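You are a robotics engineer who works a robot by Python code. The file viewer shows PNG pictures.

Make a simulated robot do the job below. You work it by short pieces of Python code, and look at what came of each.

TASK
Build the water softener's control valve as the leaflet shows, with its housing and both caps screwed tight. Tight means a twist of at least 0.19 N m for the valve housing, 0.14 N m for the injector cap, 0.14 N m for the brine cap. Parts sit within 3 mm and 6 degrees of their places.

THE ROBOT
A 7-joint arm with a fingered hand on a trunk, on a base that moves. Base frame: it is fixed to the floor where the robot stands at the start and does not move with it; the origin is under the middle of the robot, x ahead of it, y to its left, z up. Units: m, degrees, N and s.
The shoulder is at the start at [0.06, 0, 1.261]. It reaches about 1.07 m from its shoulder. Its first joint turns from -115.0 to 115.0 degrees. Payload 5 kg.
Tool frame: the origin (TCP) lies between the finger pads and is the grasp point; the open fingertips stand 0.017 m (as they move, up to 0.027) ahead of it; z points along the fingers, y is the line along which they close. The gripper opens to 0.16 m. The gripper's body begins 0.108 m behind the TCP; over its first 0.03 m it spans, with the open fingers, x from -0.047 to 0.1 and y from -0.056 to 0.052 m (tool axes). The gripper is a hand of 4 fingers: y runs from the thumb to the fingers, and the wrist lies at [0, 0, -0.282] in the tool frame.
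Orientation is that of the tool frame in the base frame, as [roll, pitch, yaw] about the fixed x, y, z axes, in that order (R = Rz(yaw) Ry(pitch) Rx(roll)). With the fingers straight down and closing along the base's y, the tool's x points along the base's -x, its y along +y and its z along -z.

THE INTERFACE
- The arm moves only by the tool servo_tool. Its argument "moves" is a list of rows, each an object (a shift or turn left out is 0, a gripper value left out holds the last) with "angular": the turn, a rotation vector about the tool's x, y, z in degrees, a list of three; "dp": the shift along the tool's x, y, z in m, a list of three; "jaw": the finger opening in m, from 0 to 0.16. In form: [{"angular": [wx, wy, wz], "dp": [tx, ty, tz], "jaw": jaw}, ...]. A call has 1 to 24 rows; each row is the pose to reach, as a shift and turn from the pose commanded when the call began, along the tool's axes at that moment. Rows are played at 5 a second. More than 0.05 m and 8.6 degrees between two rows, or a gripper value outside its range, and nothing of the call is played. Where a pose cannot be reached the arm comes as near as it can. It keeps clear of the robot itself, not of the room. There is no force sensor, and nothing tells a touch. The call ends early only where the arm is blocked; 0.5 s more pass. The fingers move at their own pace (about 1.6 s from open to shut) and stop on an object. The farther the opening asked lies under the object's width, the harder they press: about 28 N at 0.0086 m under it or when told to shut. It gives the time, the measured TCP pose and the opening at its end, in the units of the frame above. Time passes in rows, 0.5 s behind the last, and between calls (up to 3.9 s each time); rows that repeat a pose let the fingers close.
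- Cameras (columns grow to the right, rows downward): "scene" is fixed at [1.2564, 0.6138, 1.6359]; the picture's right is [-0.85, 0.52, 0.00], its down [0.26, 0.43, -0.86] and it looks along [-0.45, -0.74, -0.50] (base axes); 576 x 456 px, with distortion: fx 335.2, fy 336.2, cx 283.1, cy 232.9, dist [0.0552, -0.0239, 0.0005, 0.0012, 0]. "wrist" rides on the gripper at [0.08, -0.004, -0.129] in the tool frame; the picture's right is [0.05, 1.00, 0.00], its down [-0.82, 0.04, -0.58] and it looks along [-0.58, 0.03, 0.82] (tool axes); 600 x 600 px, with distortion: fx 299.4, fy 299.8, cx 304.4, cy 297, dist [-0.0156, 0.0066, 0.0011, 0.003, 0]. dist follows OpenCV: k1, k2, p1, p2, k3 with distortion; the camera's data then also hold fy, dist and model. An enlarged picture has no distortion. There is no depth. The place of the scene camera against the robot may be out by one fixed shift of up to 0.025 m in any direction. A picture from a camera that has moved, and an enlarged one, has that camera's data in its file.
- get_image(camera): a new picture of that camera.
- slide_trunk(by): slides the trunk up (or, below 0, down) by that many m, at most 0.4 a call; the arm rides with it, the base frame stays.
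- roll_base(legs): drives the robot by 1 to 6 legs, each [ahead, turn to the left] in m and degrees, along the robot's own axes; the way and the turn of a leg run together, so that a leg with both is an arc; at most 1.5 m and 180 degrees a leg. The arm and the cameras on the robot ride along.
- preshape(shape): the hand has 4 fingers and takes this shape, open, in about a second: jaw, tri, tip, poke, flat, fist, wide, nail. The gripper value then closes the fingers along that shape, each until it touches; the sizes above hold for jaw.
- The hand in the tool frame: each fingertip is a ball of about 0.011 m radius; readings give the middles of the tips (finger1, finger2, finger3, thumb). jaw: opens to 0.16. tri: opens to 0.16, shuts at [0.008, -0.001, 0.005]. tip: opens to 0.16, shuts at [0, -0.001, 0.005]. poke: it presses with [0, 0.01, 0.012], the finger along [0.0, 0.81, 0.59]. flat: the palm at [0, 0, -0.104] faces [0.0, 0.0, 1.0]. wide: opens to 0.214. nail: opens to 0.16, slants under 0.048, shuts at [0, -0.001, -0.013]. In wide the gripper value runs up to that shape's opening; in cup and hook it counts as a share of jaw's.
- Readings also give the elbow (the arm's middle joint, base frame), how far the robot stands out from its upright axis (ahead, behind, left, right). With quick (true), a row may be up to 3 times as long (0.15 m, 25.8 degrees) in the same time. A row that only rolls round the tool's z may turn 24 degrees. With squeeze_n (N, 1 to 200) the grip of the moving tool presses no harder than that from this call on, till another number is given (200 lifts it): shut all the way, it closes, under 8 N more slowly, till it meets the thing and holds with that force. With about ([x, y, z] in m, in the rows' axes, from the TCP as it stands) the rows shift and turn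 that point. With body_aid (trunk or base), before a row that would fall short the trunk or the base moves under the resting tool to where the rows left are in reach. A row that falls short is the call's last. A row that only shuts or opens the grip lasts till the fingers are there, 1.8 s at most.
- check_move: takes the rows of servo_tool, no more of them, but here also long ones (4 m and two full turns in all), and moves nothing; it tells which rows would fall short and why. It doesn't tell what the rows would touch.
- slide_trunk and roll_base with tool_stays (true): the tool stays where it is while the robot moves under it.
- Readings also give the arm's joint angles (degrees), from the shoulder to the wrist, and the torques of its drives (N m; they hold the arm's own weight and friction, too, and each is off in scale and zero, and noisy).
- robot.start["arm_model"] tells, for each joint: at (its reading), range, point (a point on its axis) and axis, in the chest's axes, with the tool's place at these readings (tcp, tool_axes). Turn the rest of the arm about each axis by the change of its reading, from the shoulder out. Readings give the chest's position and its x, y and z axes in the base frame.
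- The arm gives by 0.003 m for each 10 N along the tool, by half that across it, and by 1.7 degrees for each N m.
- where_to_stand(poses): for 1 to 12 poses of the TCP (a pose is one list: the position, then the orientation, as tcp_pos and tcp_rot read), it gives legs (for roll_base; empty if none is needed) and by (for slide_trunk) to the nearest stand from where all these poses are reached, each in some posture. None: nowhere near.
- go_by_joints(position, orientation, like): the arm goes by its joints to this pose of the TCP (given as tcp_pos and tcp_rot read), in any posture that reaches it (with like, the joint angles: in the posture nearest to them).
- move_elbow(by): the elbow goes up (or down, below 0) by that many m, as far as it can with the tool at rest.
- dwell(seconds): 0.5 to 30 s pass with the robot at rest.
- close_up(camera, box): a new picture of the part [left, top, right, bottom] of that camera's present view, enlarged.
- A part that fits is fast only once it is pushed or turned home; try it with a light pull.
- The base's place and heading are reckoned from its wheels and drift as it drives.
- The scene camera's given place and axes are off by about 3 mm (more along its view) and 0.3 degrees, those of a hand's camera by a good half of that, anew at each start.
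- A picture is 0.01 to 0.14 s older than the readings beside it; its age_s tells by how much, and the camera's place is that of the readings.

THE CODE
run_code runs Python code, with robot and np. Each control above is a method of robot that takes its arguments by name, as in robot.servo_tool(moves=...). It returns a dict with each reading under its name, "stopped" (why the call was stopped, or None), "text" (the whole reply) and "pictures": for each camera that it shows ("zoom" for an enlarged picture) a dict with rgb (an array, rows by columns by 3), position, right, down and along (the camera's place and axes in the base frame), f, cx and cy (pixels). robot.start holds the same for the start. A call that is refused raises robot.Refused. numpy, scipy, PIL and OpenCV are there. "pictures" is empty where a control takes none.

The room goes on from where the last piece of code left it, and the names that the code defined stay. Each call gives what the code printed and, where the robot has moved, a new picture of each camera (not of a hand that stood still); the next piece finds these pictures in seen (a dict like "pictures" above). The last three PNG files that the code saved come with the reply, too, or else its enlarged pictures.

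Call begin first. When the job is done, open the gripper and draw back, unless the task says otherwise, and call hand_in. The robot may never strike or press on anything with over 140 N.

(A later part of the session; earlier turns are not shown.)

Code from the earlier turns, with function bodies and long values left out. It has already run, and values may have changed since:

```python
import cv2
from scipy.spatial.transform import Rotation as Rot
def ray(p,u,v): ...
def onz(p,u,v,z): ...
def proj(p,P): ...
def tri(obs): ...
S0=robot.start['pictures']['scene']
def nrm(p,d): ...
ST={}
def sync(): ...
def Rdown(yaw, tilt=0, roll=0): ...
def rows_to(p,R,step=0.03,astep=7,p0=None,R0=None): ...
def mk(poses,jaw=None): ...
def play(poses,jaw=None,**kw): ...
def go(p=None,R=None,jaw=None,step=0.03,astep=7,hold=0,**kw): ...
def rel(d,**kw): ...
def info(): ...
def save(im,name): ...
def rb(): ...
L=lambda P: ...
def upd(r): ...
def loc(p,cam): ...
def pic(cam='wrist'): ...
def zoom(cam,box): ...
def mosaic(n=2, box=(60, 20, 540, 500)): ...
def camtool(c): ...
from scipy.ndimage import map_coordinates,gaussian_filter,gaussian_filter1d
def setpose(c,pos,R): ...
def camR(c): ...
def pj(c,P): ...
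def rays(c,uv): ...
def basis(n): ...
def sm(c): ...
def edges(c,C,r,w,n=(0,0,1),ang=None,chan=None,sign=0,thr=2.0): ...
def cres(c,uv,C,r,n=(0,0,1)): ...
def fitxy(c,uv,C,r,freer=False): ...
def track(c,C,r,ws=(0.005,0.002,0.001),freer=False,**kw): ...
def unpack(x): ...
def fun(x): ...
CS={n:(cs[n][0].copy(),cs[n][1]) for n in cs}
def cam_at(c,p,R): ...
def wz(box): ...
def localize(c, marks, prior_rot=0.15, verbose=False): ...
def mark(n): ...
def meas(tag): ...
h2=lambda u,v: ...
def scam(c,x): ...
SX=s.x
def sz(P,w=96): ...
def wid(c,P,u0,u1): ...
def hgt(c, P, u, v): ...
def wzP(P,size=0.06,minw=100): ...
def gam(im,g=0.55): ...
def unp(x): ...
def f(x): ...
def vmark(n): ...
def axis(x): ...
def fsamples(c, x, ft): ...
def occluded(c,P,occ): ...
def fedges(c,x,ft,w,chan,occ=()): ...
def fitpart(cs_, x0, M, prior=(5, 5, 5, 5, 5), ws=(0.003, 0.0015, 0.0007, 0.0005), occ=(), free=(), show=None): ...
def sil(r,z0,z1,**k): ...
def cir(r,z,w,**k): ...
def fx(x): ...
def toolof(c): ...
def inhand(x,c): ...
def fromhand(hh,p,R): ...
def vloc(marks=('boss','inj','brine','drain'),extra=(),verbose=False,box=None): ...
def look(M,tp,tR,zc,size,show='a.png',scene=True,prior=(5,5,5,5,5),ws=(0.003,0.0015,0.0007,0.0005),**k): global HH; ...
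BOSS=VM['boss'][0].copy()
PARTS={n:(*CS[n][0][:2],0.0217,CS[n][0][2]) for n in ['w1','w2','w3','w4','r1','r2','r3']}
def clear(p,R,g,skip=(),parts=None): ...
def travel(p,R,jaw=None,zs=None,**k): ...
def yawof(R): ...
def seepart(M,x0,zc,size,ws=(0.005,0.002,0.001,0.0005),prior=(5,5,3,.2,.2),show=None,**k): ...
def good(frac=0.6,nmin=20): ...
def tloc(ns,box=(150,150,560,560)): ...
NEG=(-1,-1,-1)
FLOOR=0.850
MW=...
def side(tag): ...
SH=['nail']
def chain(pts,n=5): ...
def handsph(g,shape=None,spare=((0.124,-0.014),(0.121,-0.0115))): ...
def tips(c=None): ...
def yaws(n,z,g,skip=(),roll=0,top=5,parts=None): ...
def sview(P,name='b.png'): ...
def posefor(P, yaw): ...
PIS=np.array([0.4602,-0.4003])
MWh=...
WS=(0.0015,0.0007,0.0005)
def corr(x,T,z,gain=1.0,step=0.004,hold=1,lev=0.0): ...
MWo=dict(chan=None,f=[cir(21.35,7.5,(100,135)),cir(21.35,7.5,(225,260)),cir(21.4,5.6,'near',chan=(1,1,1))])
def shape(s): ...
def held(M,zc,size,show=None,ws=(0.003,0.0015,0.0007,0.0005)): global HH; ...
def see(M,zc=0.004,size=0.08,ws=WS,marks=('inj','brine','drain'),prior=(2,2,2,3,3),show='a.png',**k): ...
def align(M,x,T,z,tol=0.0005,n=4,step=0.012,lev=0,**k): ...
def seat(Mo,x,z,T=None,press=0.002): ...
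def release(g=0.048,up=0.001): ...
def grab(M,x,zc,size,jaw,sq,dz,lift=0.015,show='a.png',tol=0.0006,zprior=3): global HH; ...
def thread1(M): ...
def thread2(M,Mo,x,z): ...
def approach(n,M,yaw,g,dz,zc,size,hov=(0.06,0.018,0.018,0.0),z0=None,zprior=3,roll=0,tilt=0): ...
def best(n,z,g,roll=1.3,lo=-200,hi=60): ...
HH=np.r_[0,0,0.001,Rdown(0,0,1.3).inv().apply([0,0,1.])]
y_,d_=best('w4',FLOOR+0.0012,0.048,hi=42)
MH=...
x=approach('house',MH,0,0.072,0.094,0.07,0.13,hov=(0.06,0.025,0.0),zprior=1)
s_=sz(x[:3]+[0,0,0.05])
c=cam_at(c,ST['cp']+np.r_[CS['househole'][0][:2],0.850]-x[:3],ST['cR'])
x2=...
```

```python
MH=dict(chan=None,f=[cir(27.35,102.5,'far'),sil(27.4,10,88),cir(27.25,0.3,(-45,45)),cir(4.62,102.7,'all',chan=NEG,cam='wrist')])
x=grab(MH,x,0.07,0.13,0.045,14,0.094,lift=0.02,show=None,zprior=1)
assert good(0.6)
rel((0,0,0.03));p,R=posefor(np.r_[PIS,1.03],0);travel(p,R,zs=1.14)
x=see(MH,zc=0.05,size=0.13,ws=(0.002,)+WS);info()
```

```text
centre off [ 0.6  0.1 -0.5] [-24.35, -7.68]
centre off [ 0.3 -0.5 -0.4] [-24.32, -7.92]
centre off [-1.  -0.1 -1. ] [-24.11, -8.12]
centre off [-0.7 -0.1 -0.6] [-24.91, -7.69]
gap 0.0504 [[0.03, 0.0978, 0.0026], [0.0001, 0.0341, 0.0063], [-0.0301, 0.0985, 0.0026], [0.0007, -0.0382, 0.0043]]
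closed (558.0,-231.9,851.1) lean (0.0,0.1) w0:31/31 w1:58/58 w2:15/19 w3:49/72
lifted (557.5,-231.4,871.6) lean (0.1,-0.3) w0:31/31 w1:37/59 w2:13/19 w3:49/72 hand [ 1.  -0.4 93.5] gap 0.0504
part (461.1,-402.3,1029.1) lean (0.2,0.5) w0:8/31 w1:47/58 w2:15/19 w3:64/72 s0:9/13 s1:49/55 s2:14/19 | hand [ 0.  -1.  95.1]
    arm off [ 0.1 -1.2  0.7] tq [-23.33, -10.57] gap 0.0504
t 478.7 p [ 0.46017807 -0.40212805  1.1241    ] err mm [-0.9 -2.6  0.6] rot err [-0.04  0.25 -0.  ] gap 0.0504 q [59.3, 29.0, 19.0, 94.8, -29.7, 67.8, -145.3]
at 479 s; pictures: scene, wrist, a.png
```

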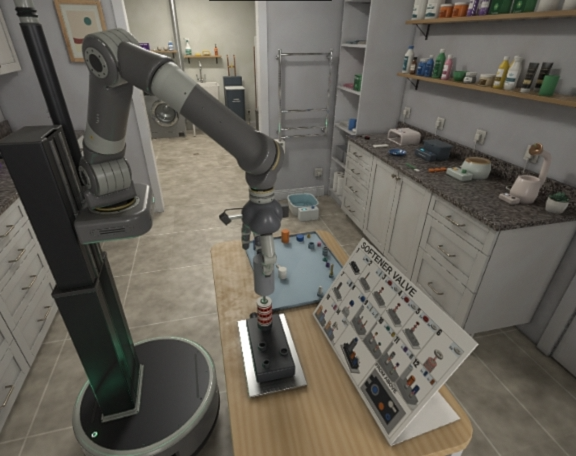

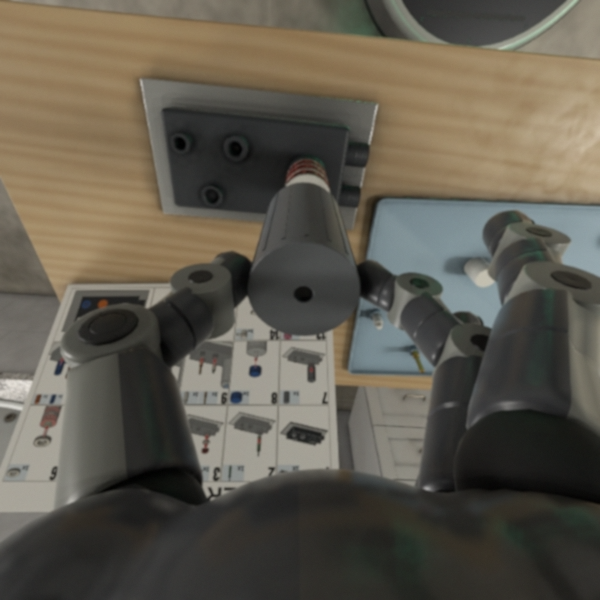

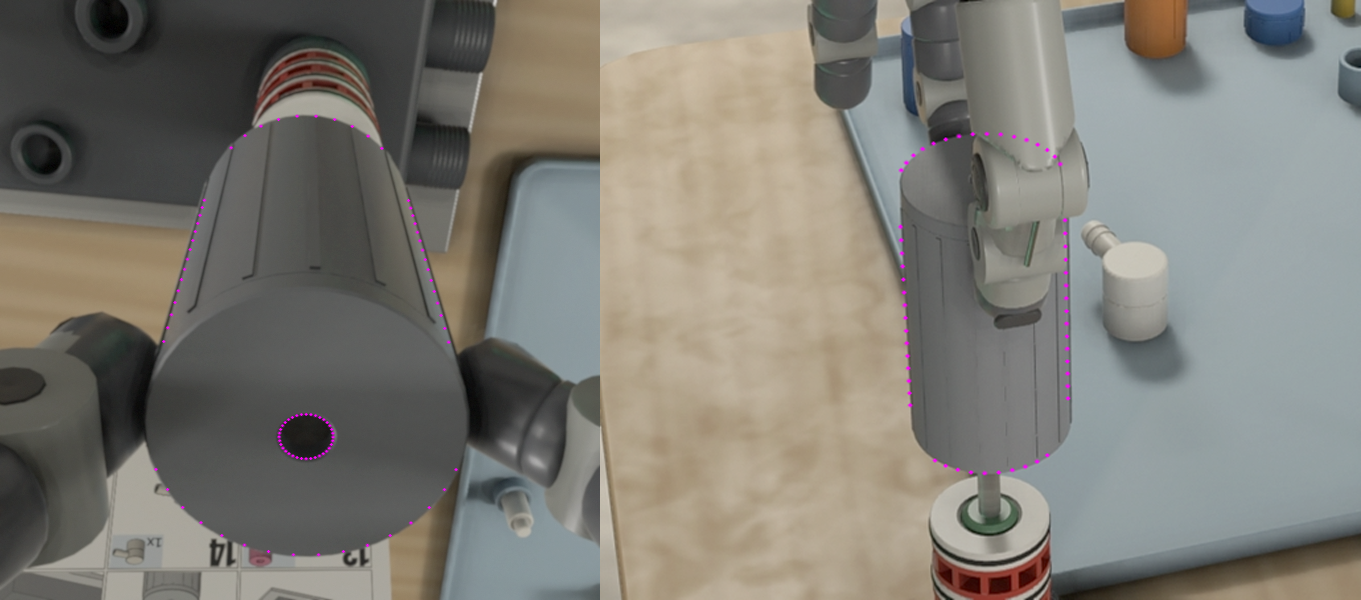

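```python
kw=dict(zc=0.05,size=0.13)
x=align(MH,x,PIS,0.9885,tol=0.0007,show=None,**kw)
corr(x,PIS,0.975,step=0.003,gain=0.7);x=see(MH,ws=(0.002,)+WS,show=None,**kw)
assert abs(x[2]-0.975)<0.003
corr(x,PIS,0.950,step=0.004,gain=0.7);x=see(MH,ws=(0.002,)+WS,show=None,**kw)
assert abs(x[2]-0.950)<0.003
corr(x,PIS,0.925,step=0.004,gain=0.7);x=see(MH,ws=(0.002,)+WS,**kw);print('top',x[:3]+axis(x)*0.1)
```

```text
part (459.4,-398.7,987.0) lean (0.5,0.4) w0:6/31 w1:52/58 w2:9/19 w3:63/72 s0:12/12 s1:38/54 s2:8/19 | hand [ 0.5 -1.  95. ]
    arm off [-0.2  0.4 -0.9] tq [-23.62, -9.92] gap 0.0504
part (459.5,-399.8,988.5) lean (0.3,0.4) w0:25/31 w1:55/58 w2:8/19 w3:64/72 s0:13/13 s1:35/53 s2:6/19 | hand [ 0.3 -1.  94.8]
    arm off [-1.   0.5 -1.1] tq [-23.41, -10.45] gap 0.0504
part (460.3,-401.3,988.3) lean (0.2,0.5) w0:12/31 w1:54/58 w2:9/19 w3:61/72 s0:12/13 s1:36/53 s2:13/19 | hand [ 0.2 -1.  94.9]
    arm off [-0.8 -0.6 -1.3] tq [-23.54, -10.28] gap 0.0504
part (460.7,-400.7,988.6) lean (0.4,0.4) w0:6/31 w1:52/58 w2:7/19 w3:62/72 s0:13/13 s1:36/53 s2:5/19 | hand [ 0.4 -1.  95. ]
    arm off [-0.1 -0.8 -1. ] tq [-23.73, -10.1] gap 0.0504
part (459.7,-398.4,975.5) lean (0.3,0.4) w0:15/31 w1:54/58 w2:14/19 w3:62/72 s0:12/13 s1:33/53 s2:14/19 | hand [ 0.3 -1.  94.8]
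    arm off [-0.8  1.2 -0.6] tq [-24.1, -9.81] gap 0.0504
part (459.4,-401.4,950.4) lean (0.3,0.4) w0:20/31 w1:57/58 w2:12/19 w3:65/72 s0:11/13 s1:33/52 s2:13/19 | hand [ 0.5 -1.  94.7]
    arm off [-1.4 -0.4 -0.4] tq [-23.78, -9.6] gap 0.0504
part (460.3,-399.5,924.3) lean (0.5,0.5) w0:27/31 w1:58/58 w2:15/19 w3:56/72 s0:13/13 s1:33/51 s2:10/19 | hand [ 0.9 -1.  94.5]
    arm off [-0.6  0.7 -1.3] tq [-24.96, -9.59] gap 0.0504
top [ 0.46121097 -0.39873852  1.02426954]
at 487 s; pictures: scene, wrist, a.png
```

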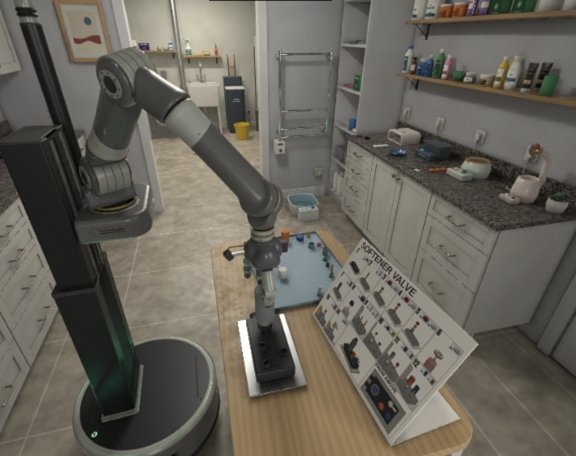

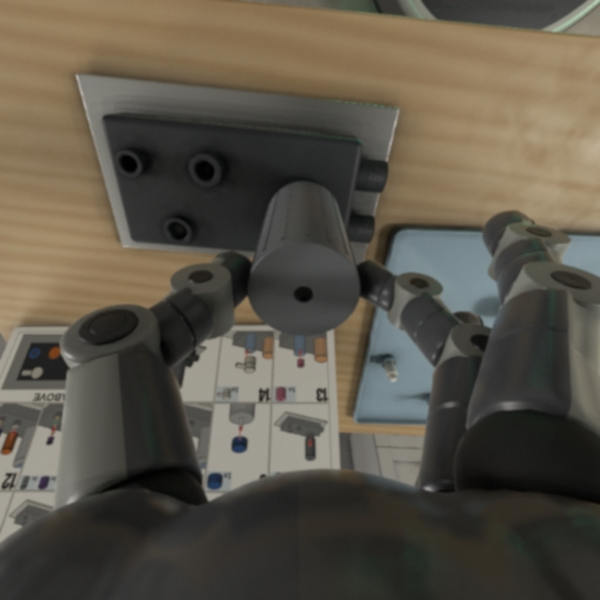

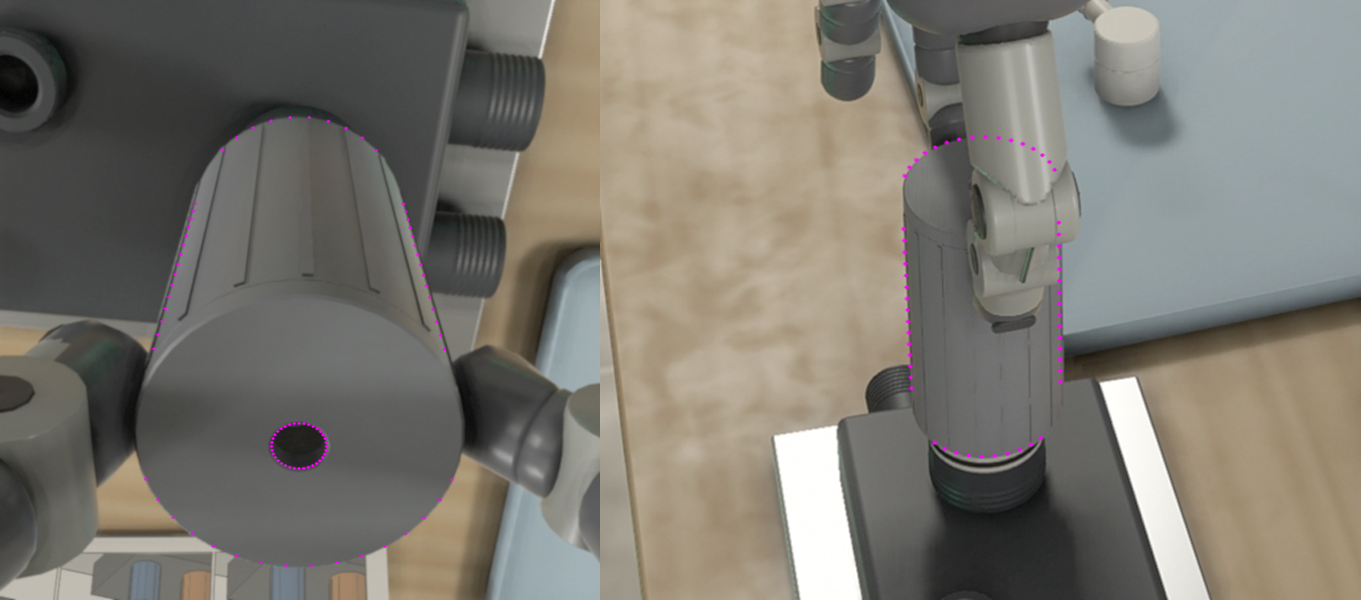

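```python
AX=np.array([0.4600,-0.4000])
def topx(x,h): y=x.copy();y[:2]=(x[:3]+axis(x)*h)[:2];return y
z=x[2]
for k in range(10):
    z-=0.003 if k else 0.002
    y=topx(x,0.08);rel(np.r_[(AX-y[:2])*0.7,-0.003 if k else -0.002]);x=see(MH,ws=(0.002,)+WS,marks=('inj','brine'),**kw)
    if x[2]-z>0.003: break
```

```text
part (459.6,-400.7,923.0) lean (0.3,0.5) w0:27/31 w1:56/58 w2:14/19 w3:60/72 s0:13/13 s1:34/51 s2:14/19 | hand [ 0.4 -1.  94.7]
    arm off [-1.1  0.4 -0.4] tq [-24.53, -9.11] gap 0.0504
part (459.7,-400.6,919.9) lean (0.2,0.5) w0:26/31 w1:56/58 w2:15/19 w3:58/72 s0:13/13 s1:34/51 s2:10/19 | hand [ 0.4 -1.  94.7]
    arm off [-1.1  0.4 -0.6] tq [-24.58, -9.09] gap 0.0504
part (459.4,-400.7,917.9) lean (0.0,0.4) w0:28/31 w1:58/58 w2:14/19 w3:69/72 s0:0/13 s1:38/51 s2:0/19 | hand [ 0.4 -1.  94.3]
    arm off [-1.4  0.3  0.1] tq [-24.56, -9.21] gap 0.0504
part (460.6,-403.1,910.2) lean (0.1,0.2) w0:30/31 w1:54/59 w2:17/19 w3:63/72 s0:1/2 s1:20/47 s2:8/13 | hand [ 0.9 -0.9 93.9]
    arm off [-0.2 -2.6 -5. ] tq [-24.72, -9.45] gap 0.0504
part (459.8,-398.8,910.3) lean (0.3,0.7) w0:3/31 w1:58/58 w2:17/19 w3:27/52 s0:13/13 s1:38/51 s2:16/19 | hand [ 0.7 -1.2 94.9]
    arm off [-0.6  0.4 -0.8] tq [-24.9, -8.86] gap 0.0504
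part (460.3,-400.3,907.6) lean (0.3,0.6) w0:31/31 w1:58/58 w2:18/19 w3:10/47 s0:13/13 s1:37/51 s2:14/19 | hand [ 0.6 -1.1 94.6]
    arm off [ 0.   0.2 -0.8] tq [-25.22, -9.13] gap 0.0504
part (460.1,-400.4,905.3) lean (0.1,0.6) w0:3/30 w1:58/58 w2:17/19 w3:24/49 s0:13/13 s1:37/51 s2:19/19 | hand [ 0.4 -1.1 94.8]
    arm off [0.1 0.5 0. ] tq [-24.91, -9.41] gap 0.0504
part (459.4,-400.4,901.3) lean (0.5,0.4) w0:5/31 w1:58/58 w2:18/19 w3:30/53 s0:12/12 s1:41/50 s2:19/19 | hand [ 1.1 -0.6 94.8]
    arm off [ 0.2  0.5 -1. ] tq [-24.75, -9.5] gap 0.0504
part (459.3,-400.0,900.3) lean (0.2,0.3) w0:12/31 w1:58/58 w2:18/19 w3:21/44 s0:13/13 s1:42/50 s2:19/19 | hand [ 0.8 -0.4 94.3]
    arm off [-0.1  0.8  0.6] tq [-23.52, -8.36] gap 0.0501
part (460.8,-401.6,895.9) lean (-0.0,-0.1) w0:29/31 w1:48/59 w2:17/19 w3:18/50 s0:2/4 s1:16/49 s2:4/5 | hand [ 1.  -0.2 93.1]
    arm off [ 1.1 -1.1 -2.1] tq [-21.22, -7.92] gap 0.0506
at 492 s; pictures: scene, wrist, a.png
```

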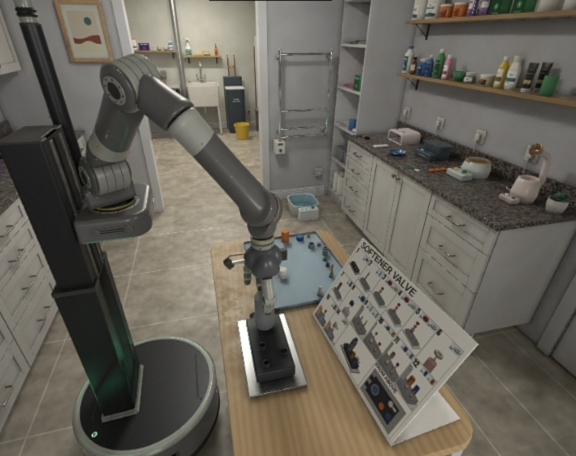

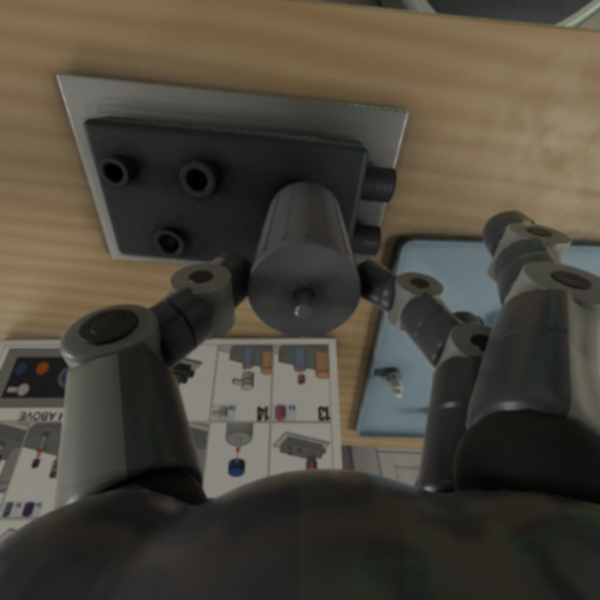

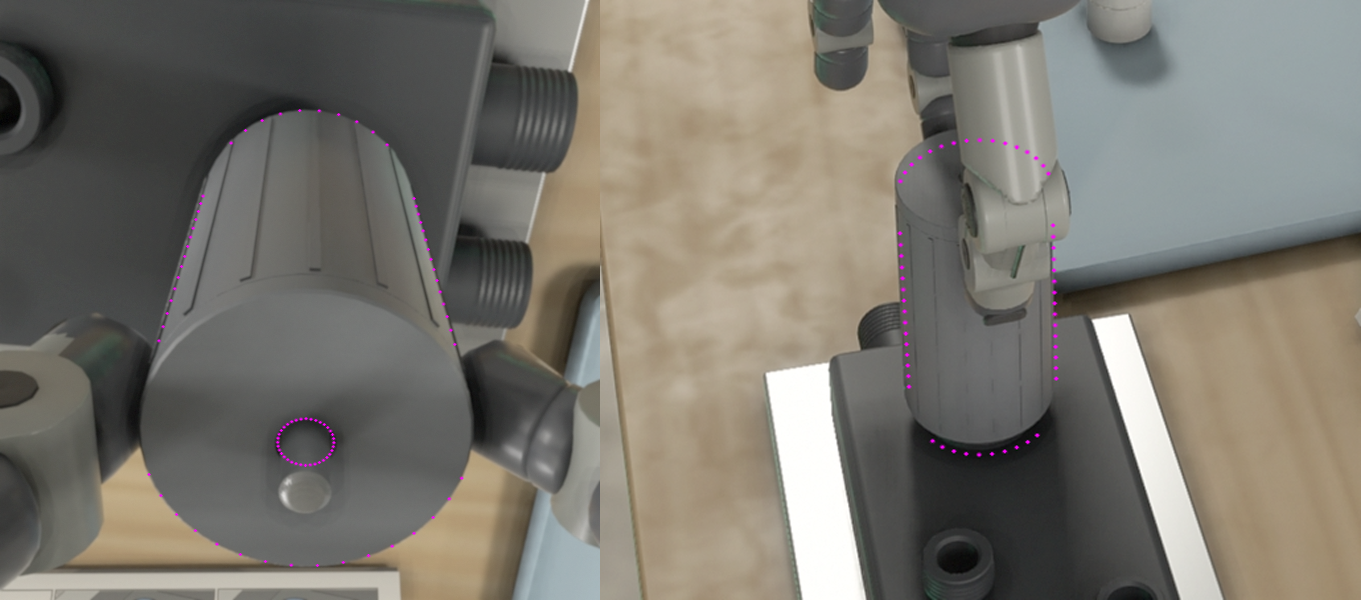

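```python
def track(c,C,r,ws=(0.005,0.002,0.001),freer=False,**kw):
    C=np.array(C,float)
    if kw.get('sign')==1 and not freer:
        im=sm(c).sum(2);th=np.radians(np.arange(0,360,15));U=np.c_[np.cos(th),np.sin(th),0*th]
        g=np.arange(-0.005,0.0051,0.0005);D=np.array([(a,b,0) for a in g for b in g])
        def val(rr):
            u=pj(c,C+D[:,None,:]+U[None]*rr);return map_coordinates(im,[u[...,1],u[...,0]],order=1,mode='nearest')
        sc=np.median(np.log((val(r+0.0012)+8)/(val(r-0.0012)+8)),axis=1)+np.mean(np.log((val(r+0.0012)+8)/(val(r-0.0012)+8)),axis=1)
        C=C+D[np.argmax(sc)];ws=[w for w in ws if w<0.002]
    for w in ws:
        uv=edges(c,C,r,w,**kw)
        if len(uv)<12: return None
        C,r,res=fitxy(c,uv,C,r,freer)
    return C,r,uv,res
MHs=dict(chan=None,f=[cir(27.25,0.3,(-60,60),chan=(1,1,1)),sil(27.4,10,50)])
def scenez(M,T,z,show=None,zc=0.04,ws=(0.003,)+WS):
    s_=sz(np.r_[T[:2],z+zc]);x=fitpart([s_],np.r_[T[:2],z,0,0],M,occ=tips(),prior=(1,0.05,4,1,0.05),ws=ws,show=show);return x
def turn(deg,T,dz=0.0,step=8.0,hold=0):
    # clockwise seen from above, about the upright through T
    n=int(np.ceil(abs(deg)/step));p0,R0=ST['cp'].copy(),ST['cR'];T=np.r_[T[:2],p0[2]];poses=[]
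    for i in range(1,n+1):
        Q=Rot.from_euler('z',-deg*i/n,degrees=True);poses.append((T+Q.apply(p0-T)+[0,0,dz*i/n],Q*R0))
    return play(poses+[poses[-1]]*hold)
def status(tag,x=None):
    r=ST['r'];print(tag,'' if x is None else fx(x)+' '+fitpart.q,'tq',r['joint torques'][1],r['joint torques'][3],'j7',r['joint torques'][6],'q7',r['joint angles'][6],'err',((ST['p']-ST['cp'])*1e3).round(1),'yaw err',(ST['R']*ST['cR'].inv()).as_rotvec(degrees=True)[2].round(1),'gap',r['finger_gap'],'tipx',r['fingertips'][1][0],r['fingertips'][3][0])
tp,tR=vloc(('inj','brine','drain'));print(vloc.x.round(1))
x=scenez(MHs,AX,0.900);status('start',x)
CEN=AX-vloc.x[:2]*1e-3*0.3
p,R=ST['cp'].copy(),ST['cR'];a=(p+R.apply(HH[:3]+HH[3:]*0.09))[:2];rel(np.r_[AX-a,0.001])
for k in range(4):
    turn(40,AX,dz=-0.0002);x=scenez(MHs,AX,x[2],show='a.png');status(f'{(k+1)*40}',x)
    if ST['r']['joint torques'][6]>0.1: break
```

```text
[-0.4  0.9  3.3 -0.   0.   0.1]
start (459.1,-400.0,900.3) lean (0.5,-0.0) s0:23/25 s1:51/60 tq -21.22 -7.92 j7 -0.27 q7 -135.4 err [-1.4  0.4  4.5] yaw err -0.0 gap 0.0506 tipx 0.0 0.0007
40 (459.4,-400.0,899.8) lean (1.0,-0.0) s0:24/25 s1:24/52 tq -22.19 -7.89 j7 -0.21 q7 -101.4 err [-1.6  0.1  3.4] yaw err 0.0 gap 0.0506 tipx 0.0 0.0007
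80 (458.7,-400.0,899.7) lean (0.9,-0.0) s0:18/25 s1:39/60 tq -21.9 -6.95 j7 -0.2 q7 -68.1 err [0.4 0.8 3.3] yaw err 0.2 gap 0.0506 tipx 0.0 0.0007
120 (459.0,-400.0,899.5) lean (-0.2,0.0) s0:18/25 s1:58/60 tq -22.19 -7.87 j7 -0.21 q7 -35.0 err [0.8 0.7 3.2] yaw err 0.2 gap 0.0506 tipx 0.0 0.0007
160 (459.2,-400.0,899.1) lean (0.3,-0.0) s0:22/23 s1:36/49 tq -21.91 -6.58 j7 -0.22 q7 -2.4 err [ 1.9 -0.   2.6] yaw err -0.1 gap 0.0489 tipx -0.0003 0.0
at 498 s; pictures: scene, wrist, a.png
```

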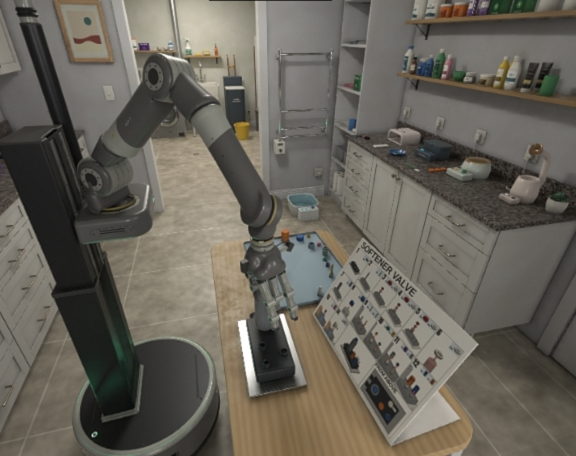

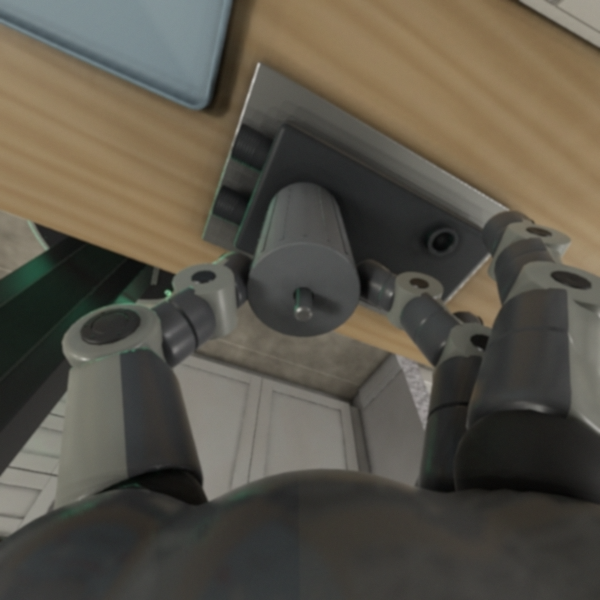

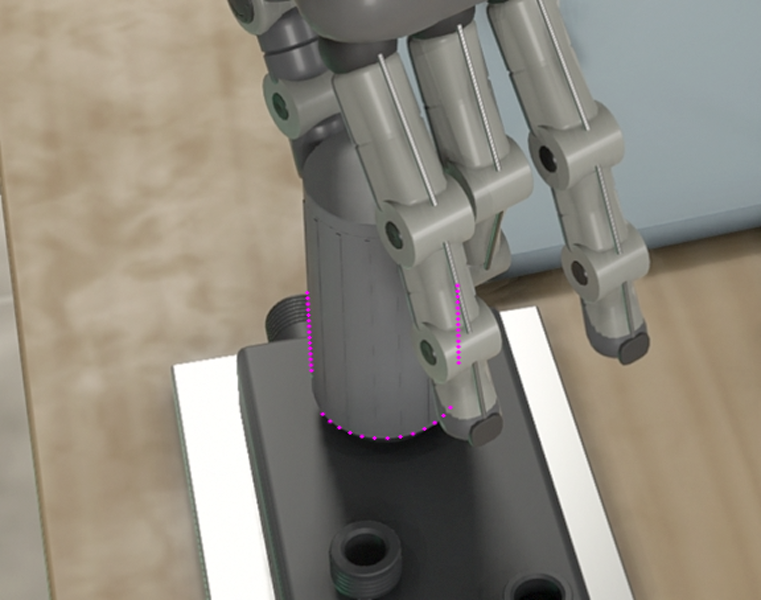

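```python
TOT=160
for k in range(5):
    turn(30,AX,dz=-0.00015);TOT+=30;x=scenez(MHs,AX,x[2],show='a.png');status(f'{TOT}',x)
    if ST['r']['joint torques'][6]>0.05 or ST['r']['joint angles'][6]>140: break
```

```text
190 (460.8,-400.0,898.6) lean (-3.1,0.0) s0:22/22 s1:35/52 tq -21.99 -6.6 j7 -0.22 q7 21.8 err [ 1.7 -0.5  2.4] yaw err -0.0 gap 0.0489 tipx -0.0003 0.0
220 (459.8,-400.0,898.3) lean (0.4,-0.0) s0:21/24 s1:29/43 tq -21.76 -7.27 j7 -0.2 q7 46.0 err [ 0.3 -1.   1.8] yaw err 0.1 gap 0.0489 tipx -0.0003 0.0
250 (459.3,-400.0,898.1) lean (0.2,-0.0) s0:24/25 s1:41/60 tq -22.03 -7.09 j7 -0.21 q7 70.0 err [-0.2 -1.1  1.9] yaw err -0.1 gap 0.0489 tipx -0.0003 0.0
280 (458.8,-400.0,898.0) lean (0.5,-0.0) s0:19/25 s1:29/60 tq -20.52 -5.39 j7 -0.21 q7 94.0 err [-0.8 -0.1  2.1] yaw err -0.1 gap 0.0491 tipx -0.0003 0.0002
310 (459.9,-400.0,897.5) lean (-0.3,-0.0) s0:25/25 s1:20/60 tq -21.59 -5.87 j7 -0.21 q7 118.7 err [-1.  -0.3  2. ] yaw err -0.2 gap 0.0491 tipx -0.0003 0.0002
at 503 s; pictures: scene, wrist, a.png
```

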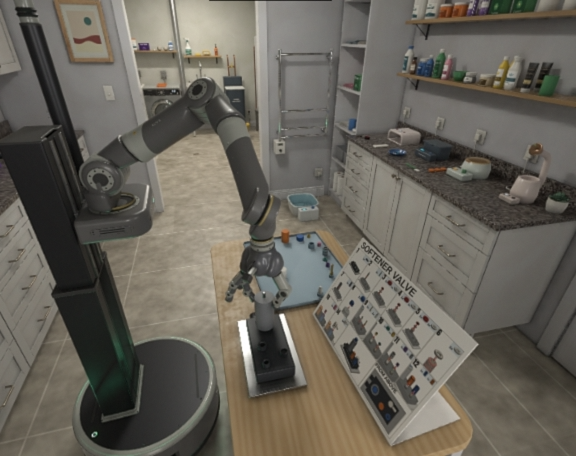

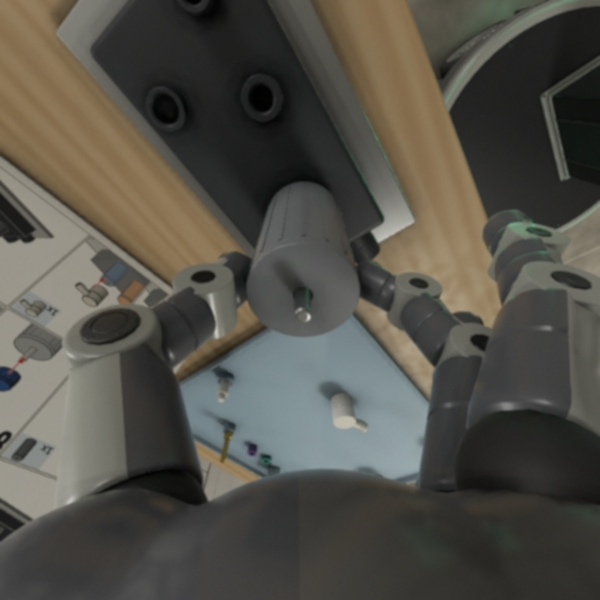

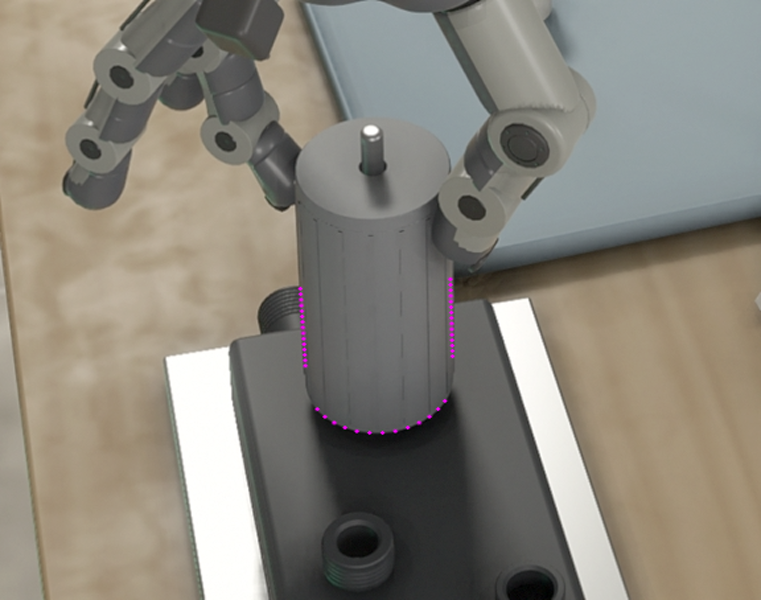

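```python
def regrip(T,back,gopen,jaw,sq,ztcp):
    go(jaw=gopen,hold=1)
    R=ST['cR'];y=R.apply([-1,0,0]);yw=np.degrees(np.arctan2(y[1],y[0]));go(np.r_[T[:2],ztcp],Rdown(yw))
    turn(-back,T);go(np.r_[T[:2],ztcp]-np.r_[(ST['p']-ST['cp'])[:2]*0.6,0]) if np.linalg.norm((ST['p']-ST['cp'])[:2])>0.001 else None
    go(jaw=jaw,hold=2,squeeze_n=sq);status('gripped')
def stroke(T,Ms,x,total,seg,pitch,lim,zc=0.04,zslow=None,segslow=12):
    global TOT
    done=0
    while done<total-1e-6:
        s=min(seg if (zslow is None or x[2]>zslow) else segslow,total-done)
        turn(s,T,dz=-pitch*s/360);done+=s;TOT+=s
        x1=scenez(Ms,T,x[2]-pitch*s/360,show='a.png',zc=zc,ws=(0.0015,0.0007,0.0005))
        x=x1 if abs(x1[2]-x[2]+pitch*s/720)<0.001 else np.r_[x[:2],x[2]-pitch*s/360,0,0]
        r=ST['r'];print(TOT,f'z {x1[2]*1e3:.1f} j7 {r["joint torques"][6]} err',((ST['p']-ST['cp'])*1e3).round(1),'gap',r['finger_gap'])
        if r['joint torques'][6]>lim: return x,done,True
    return x,done,False
back=310
for k in range(2):
    regrip(AX,back,0.072,0.045,9,x[2]+0.092)
    x,back,tight=stroke(AX,MHs,x,300,50,0.003,-0.08,zslow=0.8932)
    if tight: break
```

```text
gripped  tq -25.31 -9.53 j7 -0.26 q7 -135.0 err [-1.5  0.  -0.9] yaw err -0.2 gap 0.0505 tipx -0.0003 -0.0006
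360 z 897.1 j7 -0.26 err [0.5 0.4 0.2] gap 0.0499
410 z 896.9 j7 -0.21 err [1.  0.2 0.4] gap 0.0497
460 z 896.6 j7 -0.25 err [-0.  -0.1  0.6] gap 0.0496
510 z 896.4 j7 -0.21 err [ 1.  -1.1 -0.2] gap 0.0496
560 z 895.5 j7 -0.2 err [ 0.2 -0.6 -0.2] gap 0.0496
610 z 895.2 j7 -0.2 err [-0.1 -0.2  0.2] gap 0.0496
gripped  tq -25.36 -9.18 j7 -0.25 q7 -135.0 err [0.6 0.7 0.6] yaw err -0.1 gap 0.0513 tipx 0.0002 -0.0002
660 z 894.9 j7 -0.19 err [ 0.4 -0.   1.2] gap 0.0513
710 z 894.6 j7 -0.2 err [ 0.8 -0.6  0.8] gap 0.0511
760 z 894.2 j7 -0.21 err [ 0.8 -0.3  0.8] gap 0.0515
810 z 893.9 j7 -0.22 err [-0.4  0.4  1.2] gap 0.0515
860 z 893.2 j7 -0.21 err [-0.6 -0.2  1.4] gap 0.051
872 z 893.0 j7 -0.2 err [-0.4 -0.   1.6] gap 0.051
884 z 893.0 j7 -0.23 err [ 1.4 -0.3  0.4] gap 0.051
896 z 892.7 j7 -0.2 err [ 1.4 -0.4  0.7] gap 0.051
908 z 892.8 j7 -0.21 err [ 1.3 -0.2  0.7] gap 0.051
910 z 892.8 j7 -0.21 err [ 1.4 -0.4  0.4] gap 0.051
at 551 s; pictures: scene, wrist, a.png
```

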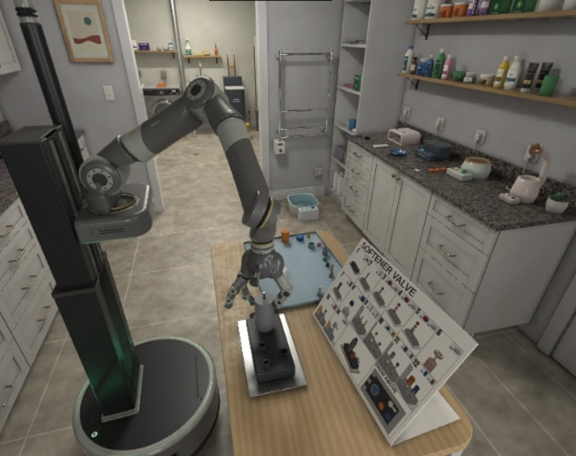

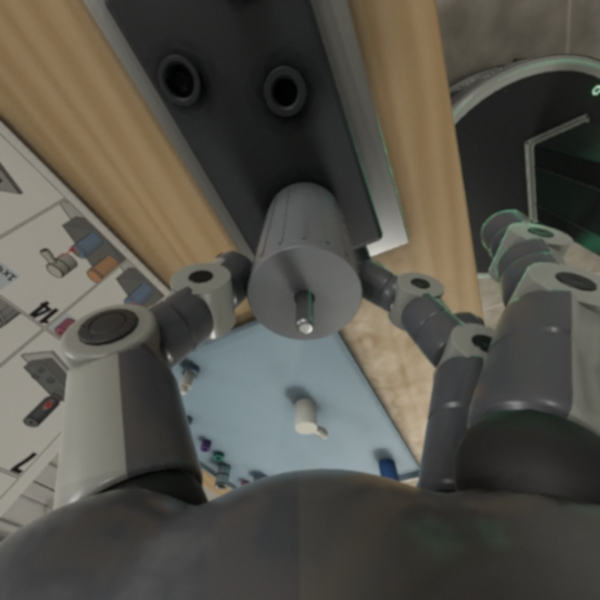

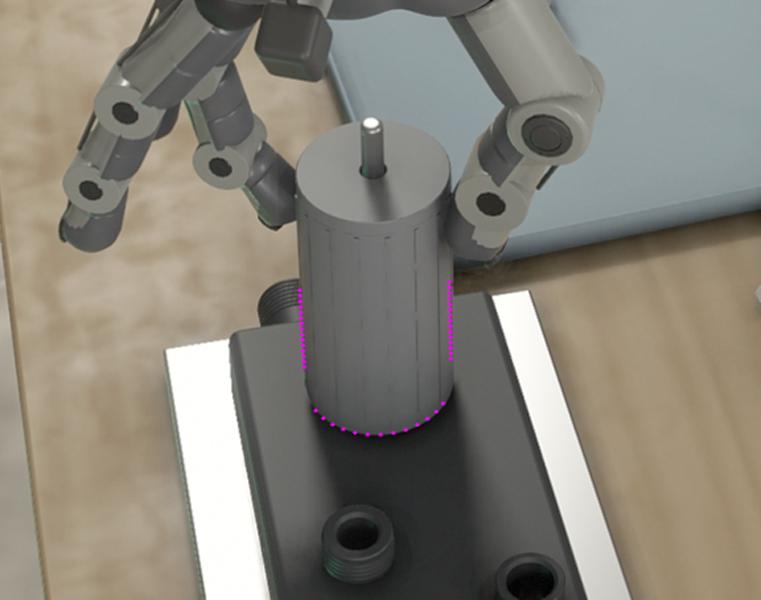

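```python
regrip(AX,back,0.072,0.045,9,x[2]+0.092)
x,back,tight=stroke(AX,MHs,x,300,24,0.003,-0.12,zslow=0.8922)
print(back,tight)
```

```text
gripped  tq -25.58 -8.95 j7 -0.2 q7 -134.9 err [0.7 0.1 1. ] yaw err -0.0 gap 0.0512 tipx -0.0005 0.0006
934 z 892.7 j7 -0.22 err [ 0.6 -0.3  0.5] gap 0.0509
958 z 892.5 j7 -0.19 err [ 0.2 -0.3  0.3] gap 0.0507
982 z 892.3 j7 -0.21 err [ 0.5 -0.5  1.6] gap 0.0507
1006 z 891.9 j7 -0.21 err [ 0.4 -0.9  1.7] gap 0.0509
1018 z 891.8 j7 -0.23 err [-0.9 -0.1  0.1] gap 0.0509
1030 z 891.6 j7 -0.21 err [-0.8  0.   0.4] gap 0.0509
1042 z 891.7 j7 -0.2 err [-0.9  0.1  0.5] gap 0.0509
1054 z 891.5 j7 -0.18 err [0.  0.7 0.6] gap 0.051
1066 z 891.5 j7 -0.15 err [0.1 0.6 0.6] gap 0.051
1078 z 891.8 j7 -0.02 err [ 0.5  0.6 -0.3] gap 0.051
168 True
at 571 s; pictures: scene, wrist, a.png
```

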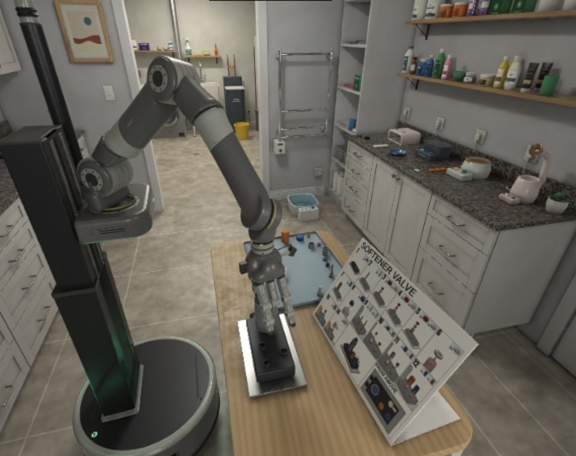

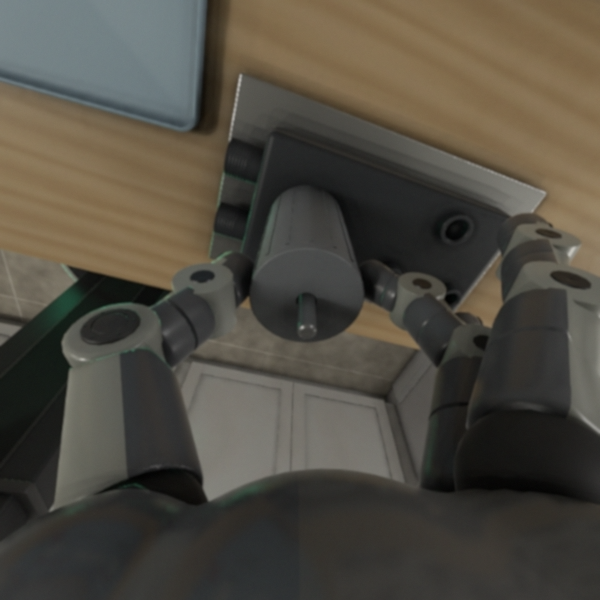

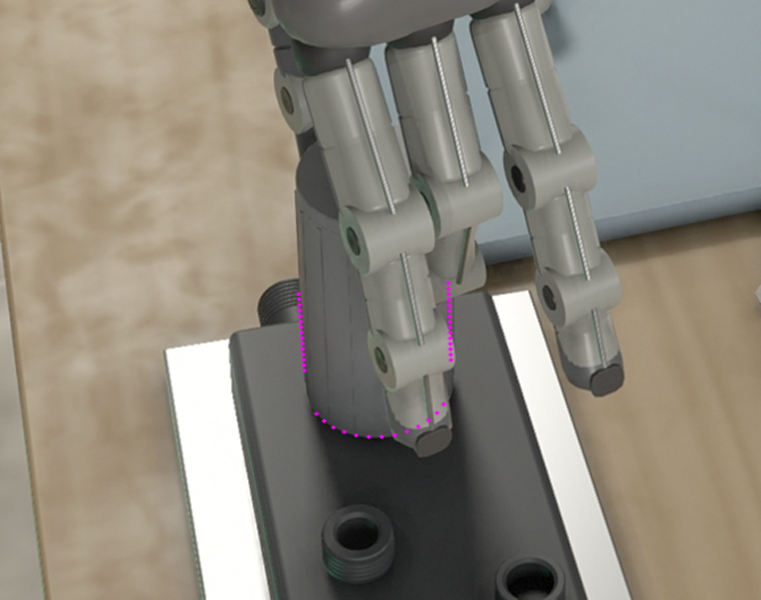

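```python
PB=[222,300,318,376]
def plate():
    c=scam(zoom('scene',[225,340,321,416]),SX);return c
ref=plate()
def plateshift():
    c=plate();a=cv2.cvtColor(ref['rgb'],cv2.COLOR_RGB2GRAY).astype(np.float32);b=cv2.cvtColor(c['rgb'],cv2.COLOR_RGB2GRAY).astype(np.float32)
    o=[]
    for P in PC:
        u=pj(ref,P).astype(int);sl=(slice(u[1]-24,u[1]+24),slice(u[0]-24,u[0]+24))
        o.append(np.round(cv2.phaseCorrelate(a[sl].copy(),b[sl].copy(),cv2.createHanningWindow((48,48),cv2.CV_32F))[0],1))
    return np.array(o).ravel()
Ss=scam(S0,SX);PC=[onz(Ss,249,396,0.855),onz(Ss,305,385,0.855)];print(PC)
for k in range(8):
    turn(4,AX,hold=1);TOT+=4;r=ST['r'];print(TOT,r['joint torques'][6],r['joint angles'][6],r['fingertips'][1],r['fingertips'][3],plateshift())
    if r['joint torques'][6]>0.14 or np.abs(plateshift()).max()>1.5: break
save(ref,'a.png')
```

```text
[array([ 0.37580076, -0.58358048,  0.855     ]), array([ 0.5202374 , -0.59294406,  0.855     ])]
1082 -0.05 7.2 [-0.0003, 0.0358, 0.0066] [-0.0002, -0.0367, 0.0038] [-0.1  0.1  0.   0.1]
1086 -0.15 10.3 [-0.0003, 0.0358, 0.0066] [-0.0002, -0.0367, 0.0038] [ 0.  -0.   0.1 -0.1]
1090 -0.1 13.4 [-0.0004, 0.0347, 0.006] [-0.0002, -0.0367, 0.0038] [-0.  -0.1  0.  -0.1]
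1094 -0.05 16.5 [-0.0004, 0.0347, 0.006] [-0.0002, -0.0367, 0.0038] [-0.1 -0.   0.1 -0. ]
1098 -0.03 19.6 [-0.0004, 0.0347, 0.006] [-0.0002, -0.0367, 0.0038] [-0.  -0.1  0.1 -0. ]
1102 0.01 22.9 [-0.0004, 0.0347, 0.006] [-0.0002, -0.0367, 0.0038] [-0.1 -0.   0.1 -0.1]
1106 -0.01 26.0 [-0.0004, 0.0347, 0.006] [-0.0006, -0.038, 0.0043] [-0.1 -0.   0.   0. ]
1110 -0.04 29.3 [-0.0004, 0.0347, 0.006] [-0.0006, -0.038, 0.0043] [-0.  -0.   0.  -0.1]
at 576 s; pictures: scene, wrist, a.png
```

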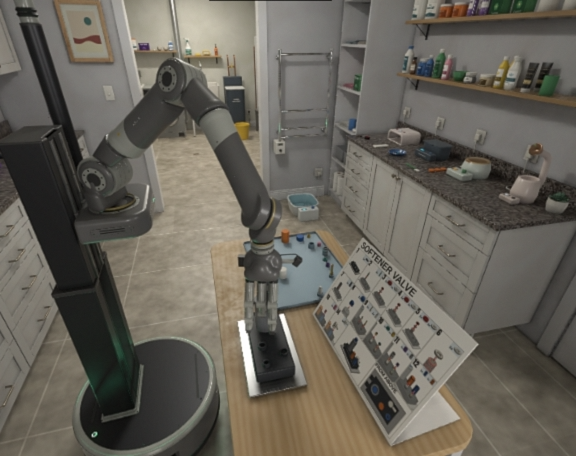

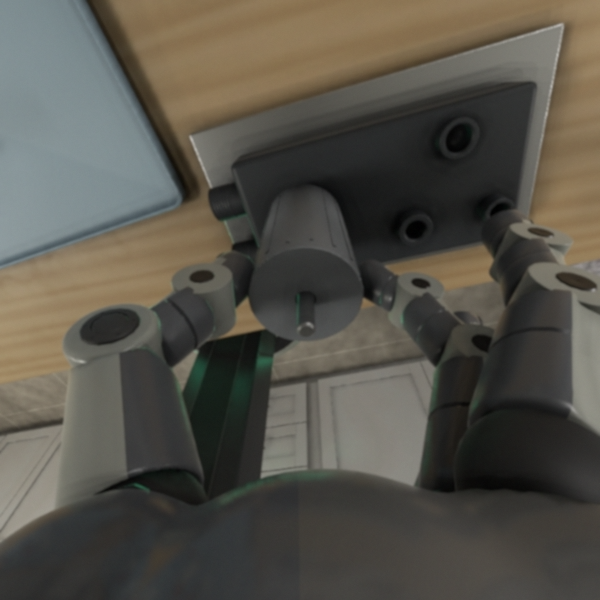

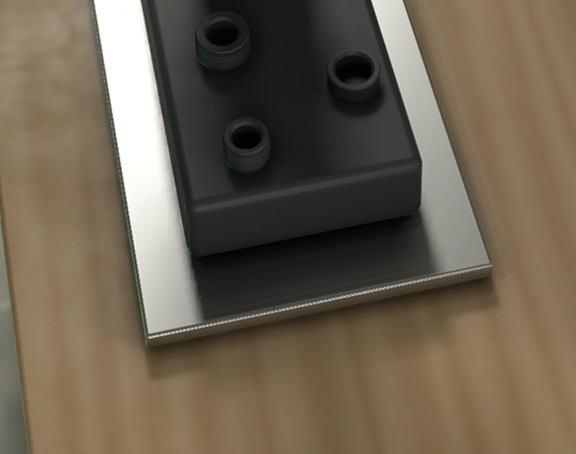

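```python
def unwrap(c,x,r,z0,z1):
    # side of the cylinder as seen by the wrist camera, by world angle about the axis
    v=c['position']-x[:3];a0=np.degrees(np.arctan2(v[1],v[0]));an=a0+np.arange(-55,55,0.25);zs=np.linspace(z0,z1,40)
    A,Zz=np.meshgrid(np.radians(an),zs);P=x[:3]+np.stack([r*np.cos(A),r*np.sin(A),Zz],-1);u=pj(c,P).astype(np.float32)
    return cv2.remap(c['rgb'],u[...,0],u[...,1],cv2.INTER_CUBIC),a0
def ribs(M,T,z,r,z0,z1,size):
    c=wzP(np.r_[T[:2],z+(z0+z1)/2],size);xx=fitpart([c],np.r_[T[:2],z,0,0],M,occ=tips(),prior=(3,3,3,.3,.3),ws=(0.003,)+WS)
    return unwrap(c,xx,r,z0,z1)
MH2=dict(chan=None,f=MH['f'][:3])
go(jaw=0.040,hold=2,squeeze_n=20);status('grip')
U=[ribs(MH2,AX,0.8912,0.0275,0.07,0.10,0.12)[0]]
for k in range(8):
    turn(4,AX);TOT+=4;r=ST['r'];print(TOT,r['joint torques'][6],r['joint angles'][6],r['finger_gap'],plateshift())
    U.append(ribs(MH2,AX,0.8912,0.0275,0.07,0.10,0.12)[0])
    if r['joint torques'][6]>0.16 or np.abs(plateshift()).max()>1.5: break
save(cv2.resize(gam(np.vstack(U),0.7),None,fx=2,fy=1.5),'a.png')
```

```text
grip  tq -25.37 -8.19 j7 -0.01 q7 29.2 err [-0.5 -0.6  1.3] yaw err 0.8 gap 0.0487 tipx -0.0004 0.0003
1114 0.08 32.5 0.0487 [-0.1  0.  -0.   0.1]
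1118 0.08 35.6 0.0481 [-0.  -0.1  0.  -0. ]
1122 0.11 38.7 0.0483 [-0.1 -0.1  0.1 -0.1]
1126 0.23 41.9 0.0477 [-0. -0. -0. -0.]
at 580 s; pictures: scene, wrist, a.png
```

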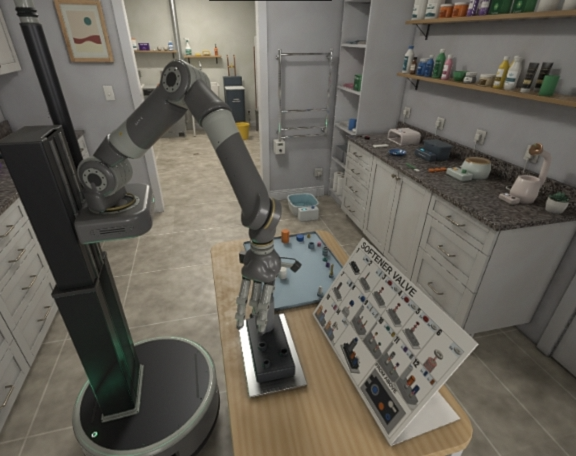

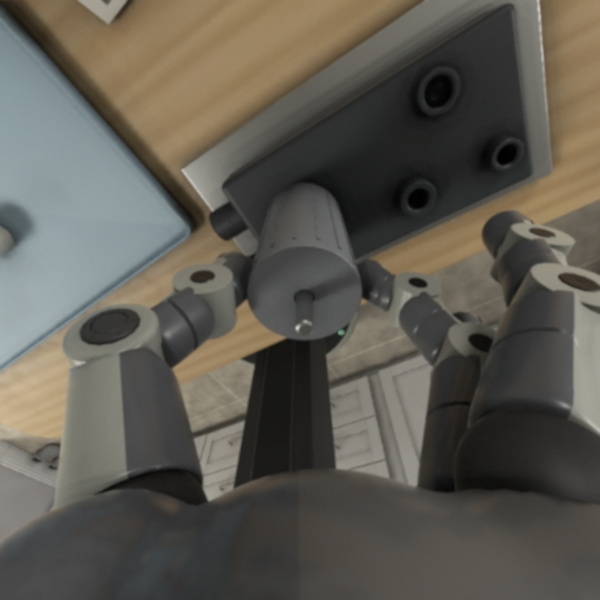

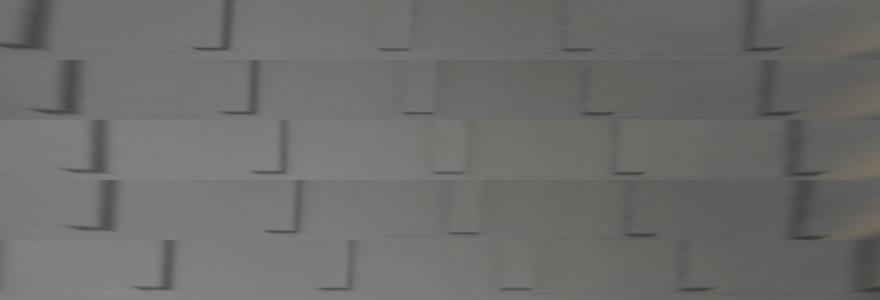

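```python
go(jaw=0.072,hold=1);del PARTS['house']
go(np.r_[AX,1.08],step=0.015)
yw=yawof(ST['cR']);print(yw);turn(yw+60,AX);go(np.r_[AX,1.08],Rdown(-60))
x=scenez(MHs,AX,0.8912);print(fx(x),fitpart.q)
SH[0]='tip'
for n,z_ in [('knob',0.0215),('yellow',0.0215),('pink',0.0215),('screen',0.03),('throat',0.03),('brass',0.045),('orange',0.047)]: yaws(n,FLOOR+z_,2*PARTS[n][2]+0.008)
SH[0]='nail';print('nail')
for n in ['knob','yellow','teal','purple','pink']: yaws(n,FLOOR+0.0012,2*PARTS[n][2]+0.008,roll=1.3)
print('without orange/knob')
yaws('knob',FLOOR+0.0012,0.042,roll=1.3,skip=('orange',))
yaws('yellow',FLOOR+0.0012,0.022,roll=1.3,skip=('knob',));yaws('yellow',FLOOR+0.0012,0.022,roll=1.3,skip=('knob','orange'))
SH[0]='tip'
save(np.zeros((8,8,3),np.uint8),'a.png')
```

```text
-215.99987903548384
(459.4,-400.0,891.3) lean (-0.0,-0.0) s0:25/25 s1:43/60
knob 50:7.0(rim) -46:6.5(rim) -130:5.8(orange) -224:4.7(rim)
yellow 50:6.2(rim) -130:4.6(knob) -32:2.5(rim) -216:1.9(rim) 76:-13.5(orange)
pink -14:8.9(screen) 12:8.3(screen) -160:7.8(rim) -196:6.2(rim) 50:-3.6(orange)
screen -164:13.9(rim) 16:12.2(rim) -186:6.1(teal) -212:4.6(rim) -40:3.8(teal)
throat -94:21.3(rim) -86:20.6(rim) 76:15.7(rim) -44:4.6(rim) -256:-0.9(leaflet)
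brass 40:43.0(rim) -56:39.8(rim) -120:39.5(rim) -12:27.1(screen) -256:26.0(throat)
orange -64:22.2(knob) -118:19.3(knob) 56:19.1(knob) -224:15.9(rim) -178:15.6(rim)
nail
knob -54:0.4(yellow) 50:-1.4(orange) -234:-3.4(rim) -124:-3.7(rim) -18:-4.5(rim)
yellow 46:-2.5(rim) -120:-3.0(rim) -40:-3.0(rim) 6:-4.6(rim) -4:-4.6(rim)
teal -152:4.4(purple) -136:3.1(rim) 40:0.3(holder) -54:-0.8(rim) -232:-4.7(rim)
purple 36:8.5(teal) -130:5.9(rim) -48:5.7(rim) -148:4.4(teal) -226:2.4(rim)
pink -160:2.3(rim) -22:0.0(rim) -196:-0.6(rim) -148:-2.2(rim) 20:-4.1(knob)
without orange/knob
knob 66:4.6(yellow) -108:2.2(rim) -54:0.4(yellow) 52:-0.7(rim) -234:-3.4(rim)
yellow -54:-0.5(rim) -116:-1.5(rim) 48:-2.3(rim) -234:-4.7(rim) 2:-4.7(rim)
yellow -54:-0.5(rim) -116:-1.5(rim) 48:-2.3(rim) -234:-4.7(rim) 2:-4.7(rim)
at 589 s; pictures: scene, wrist, a.png
```

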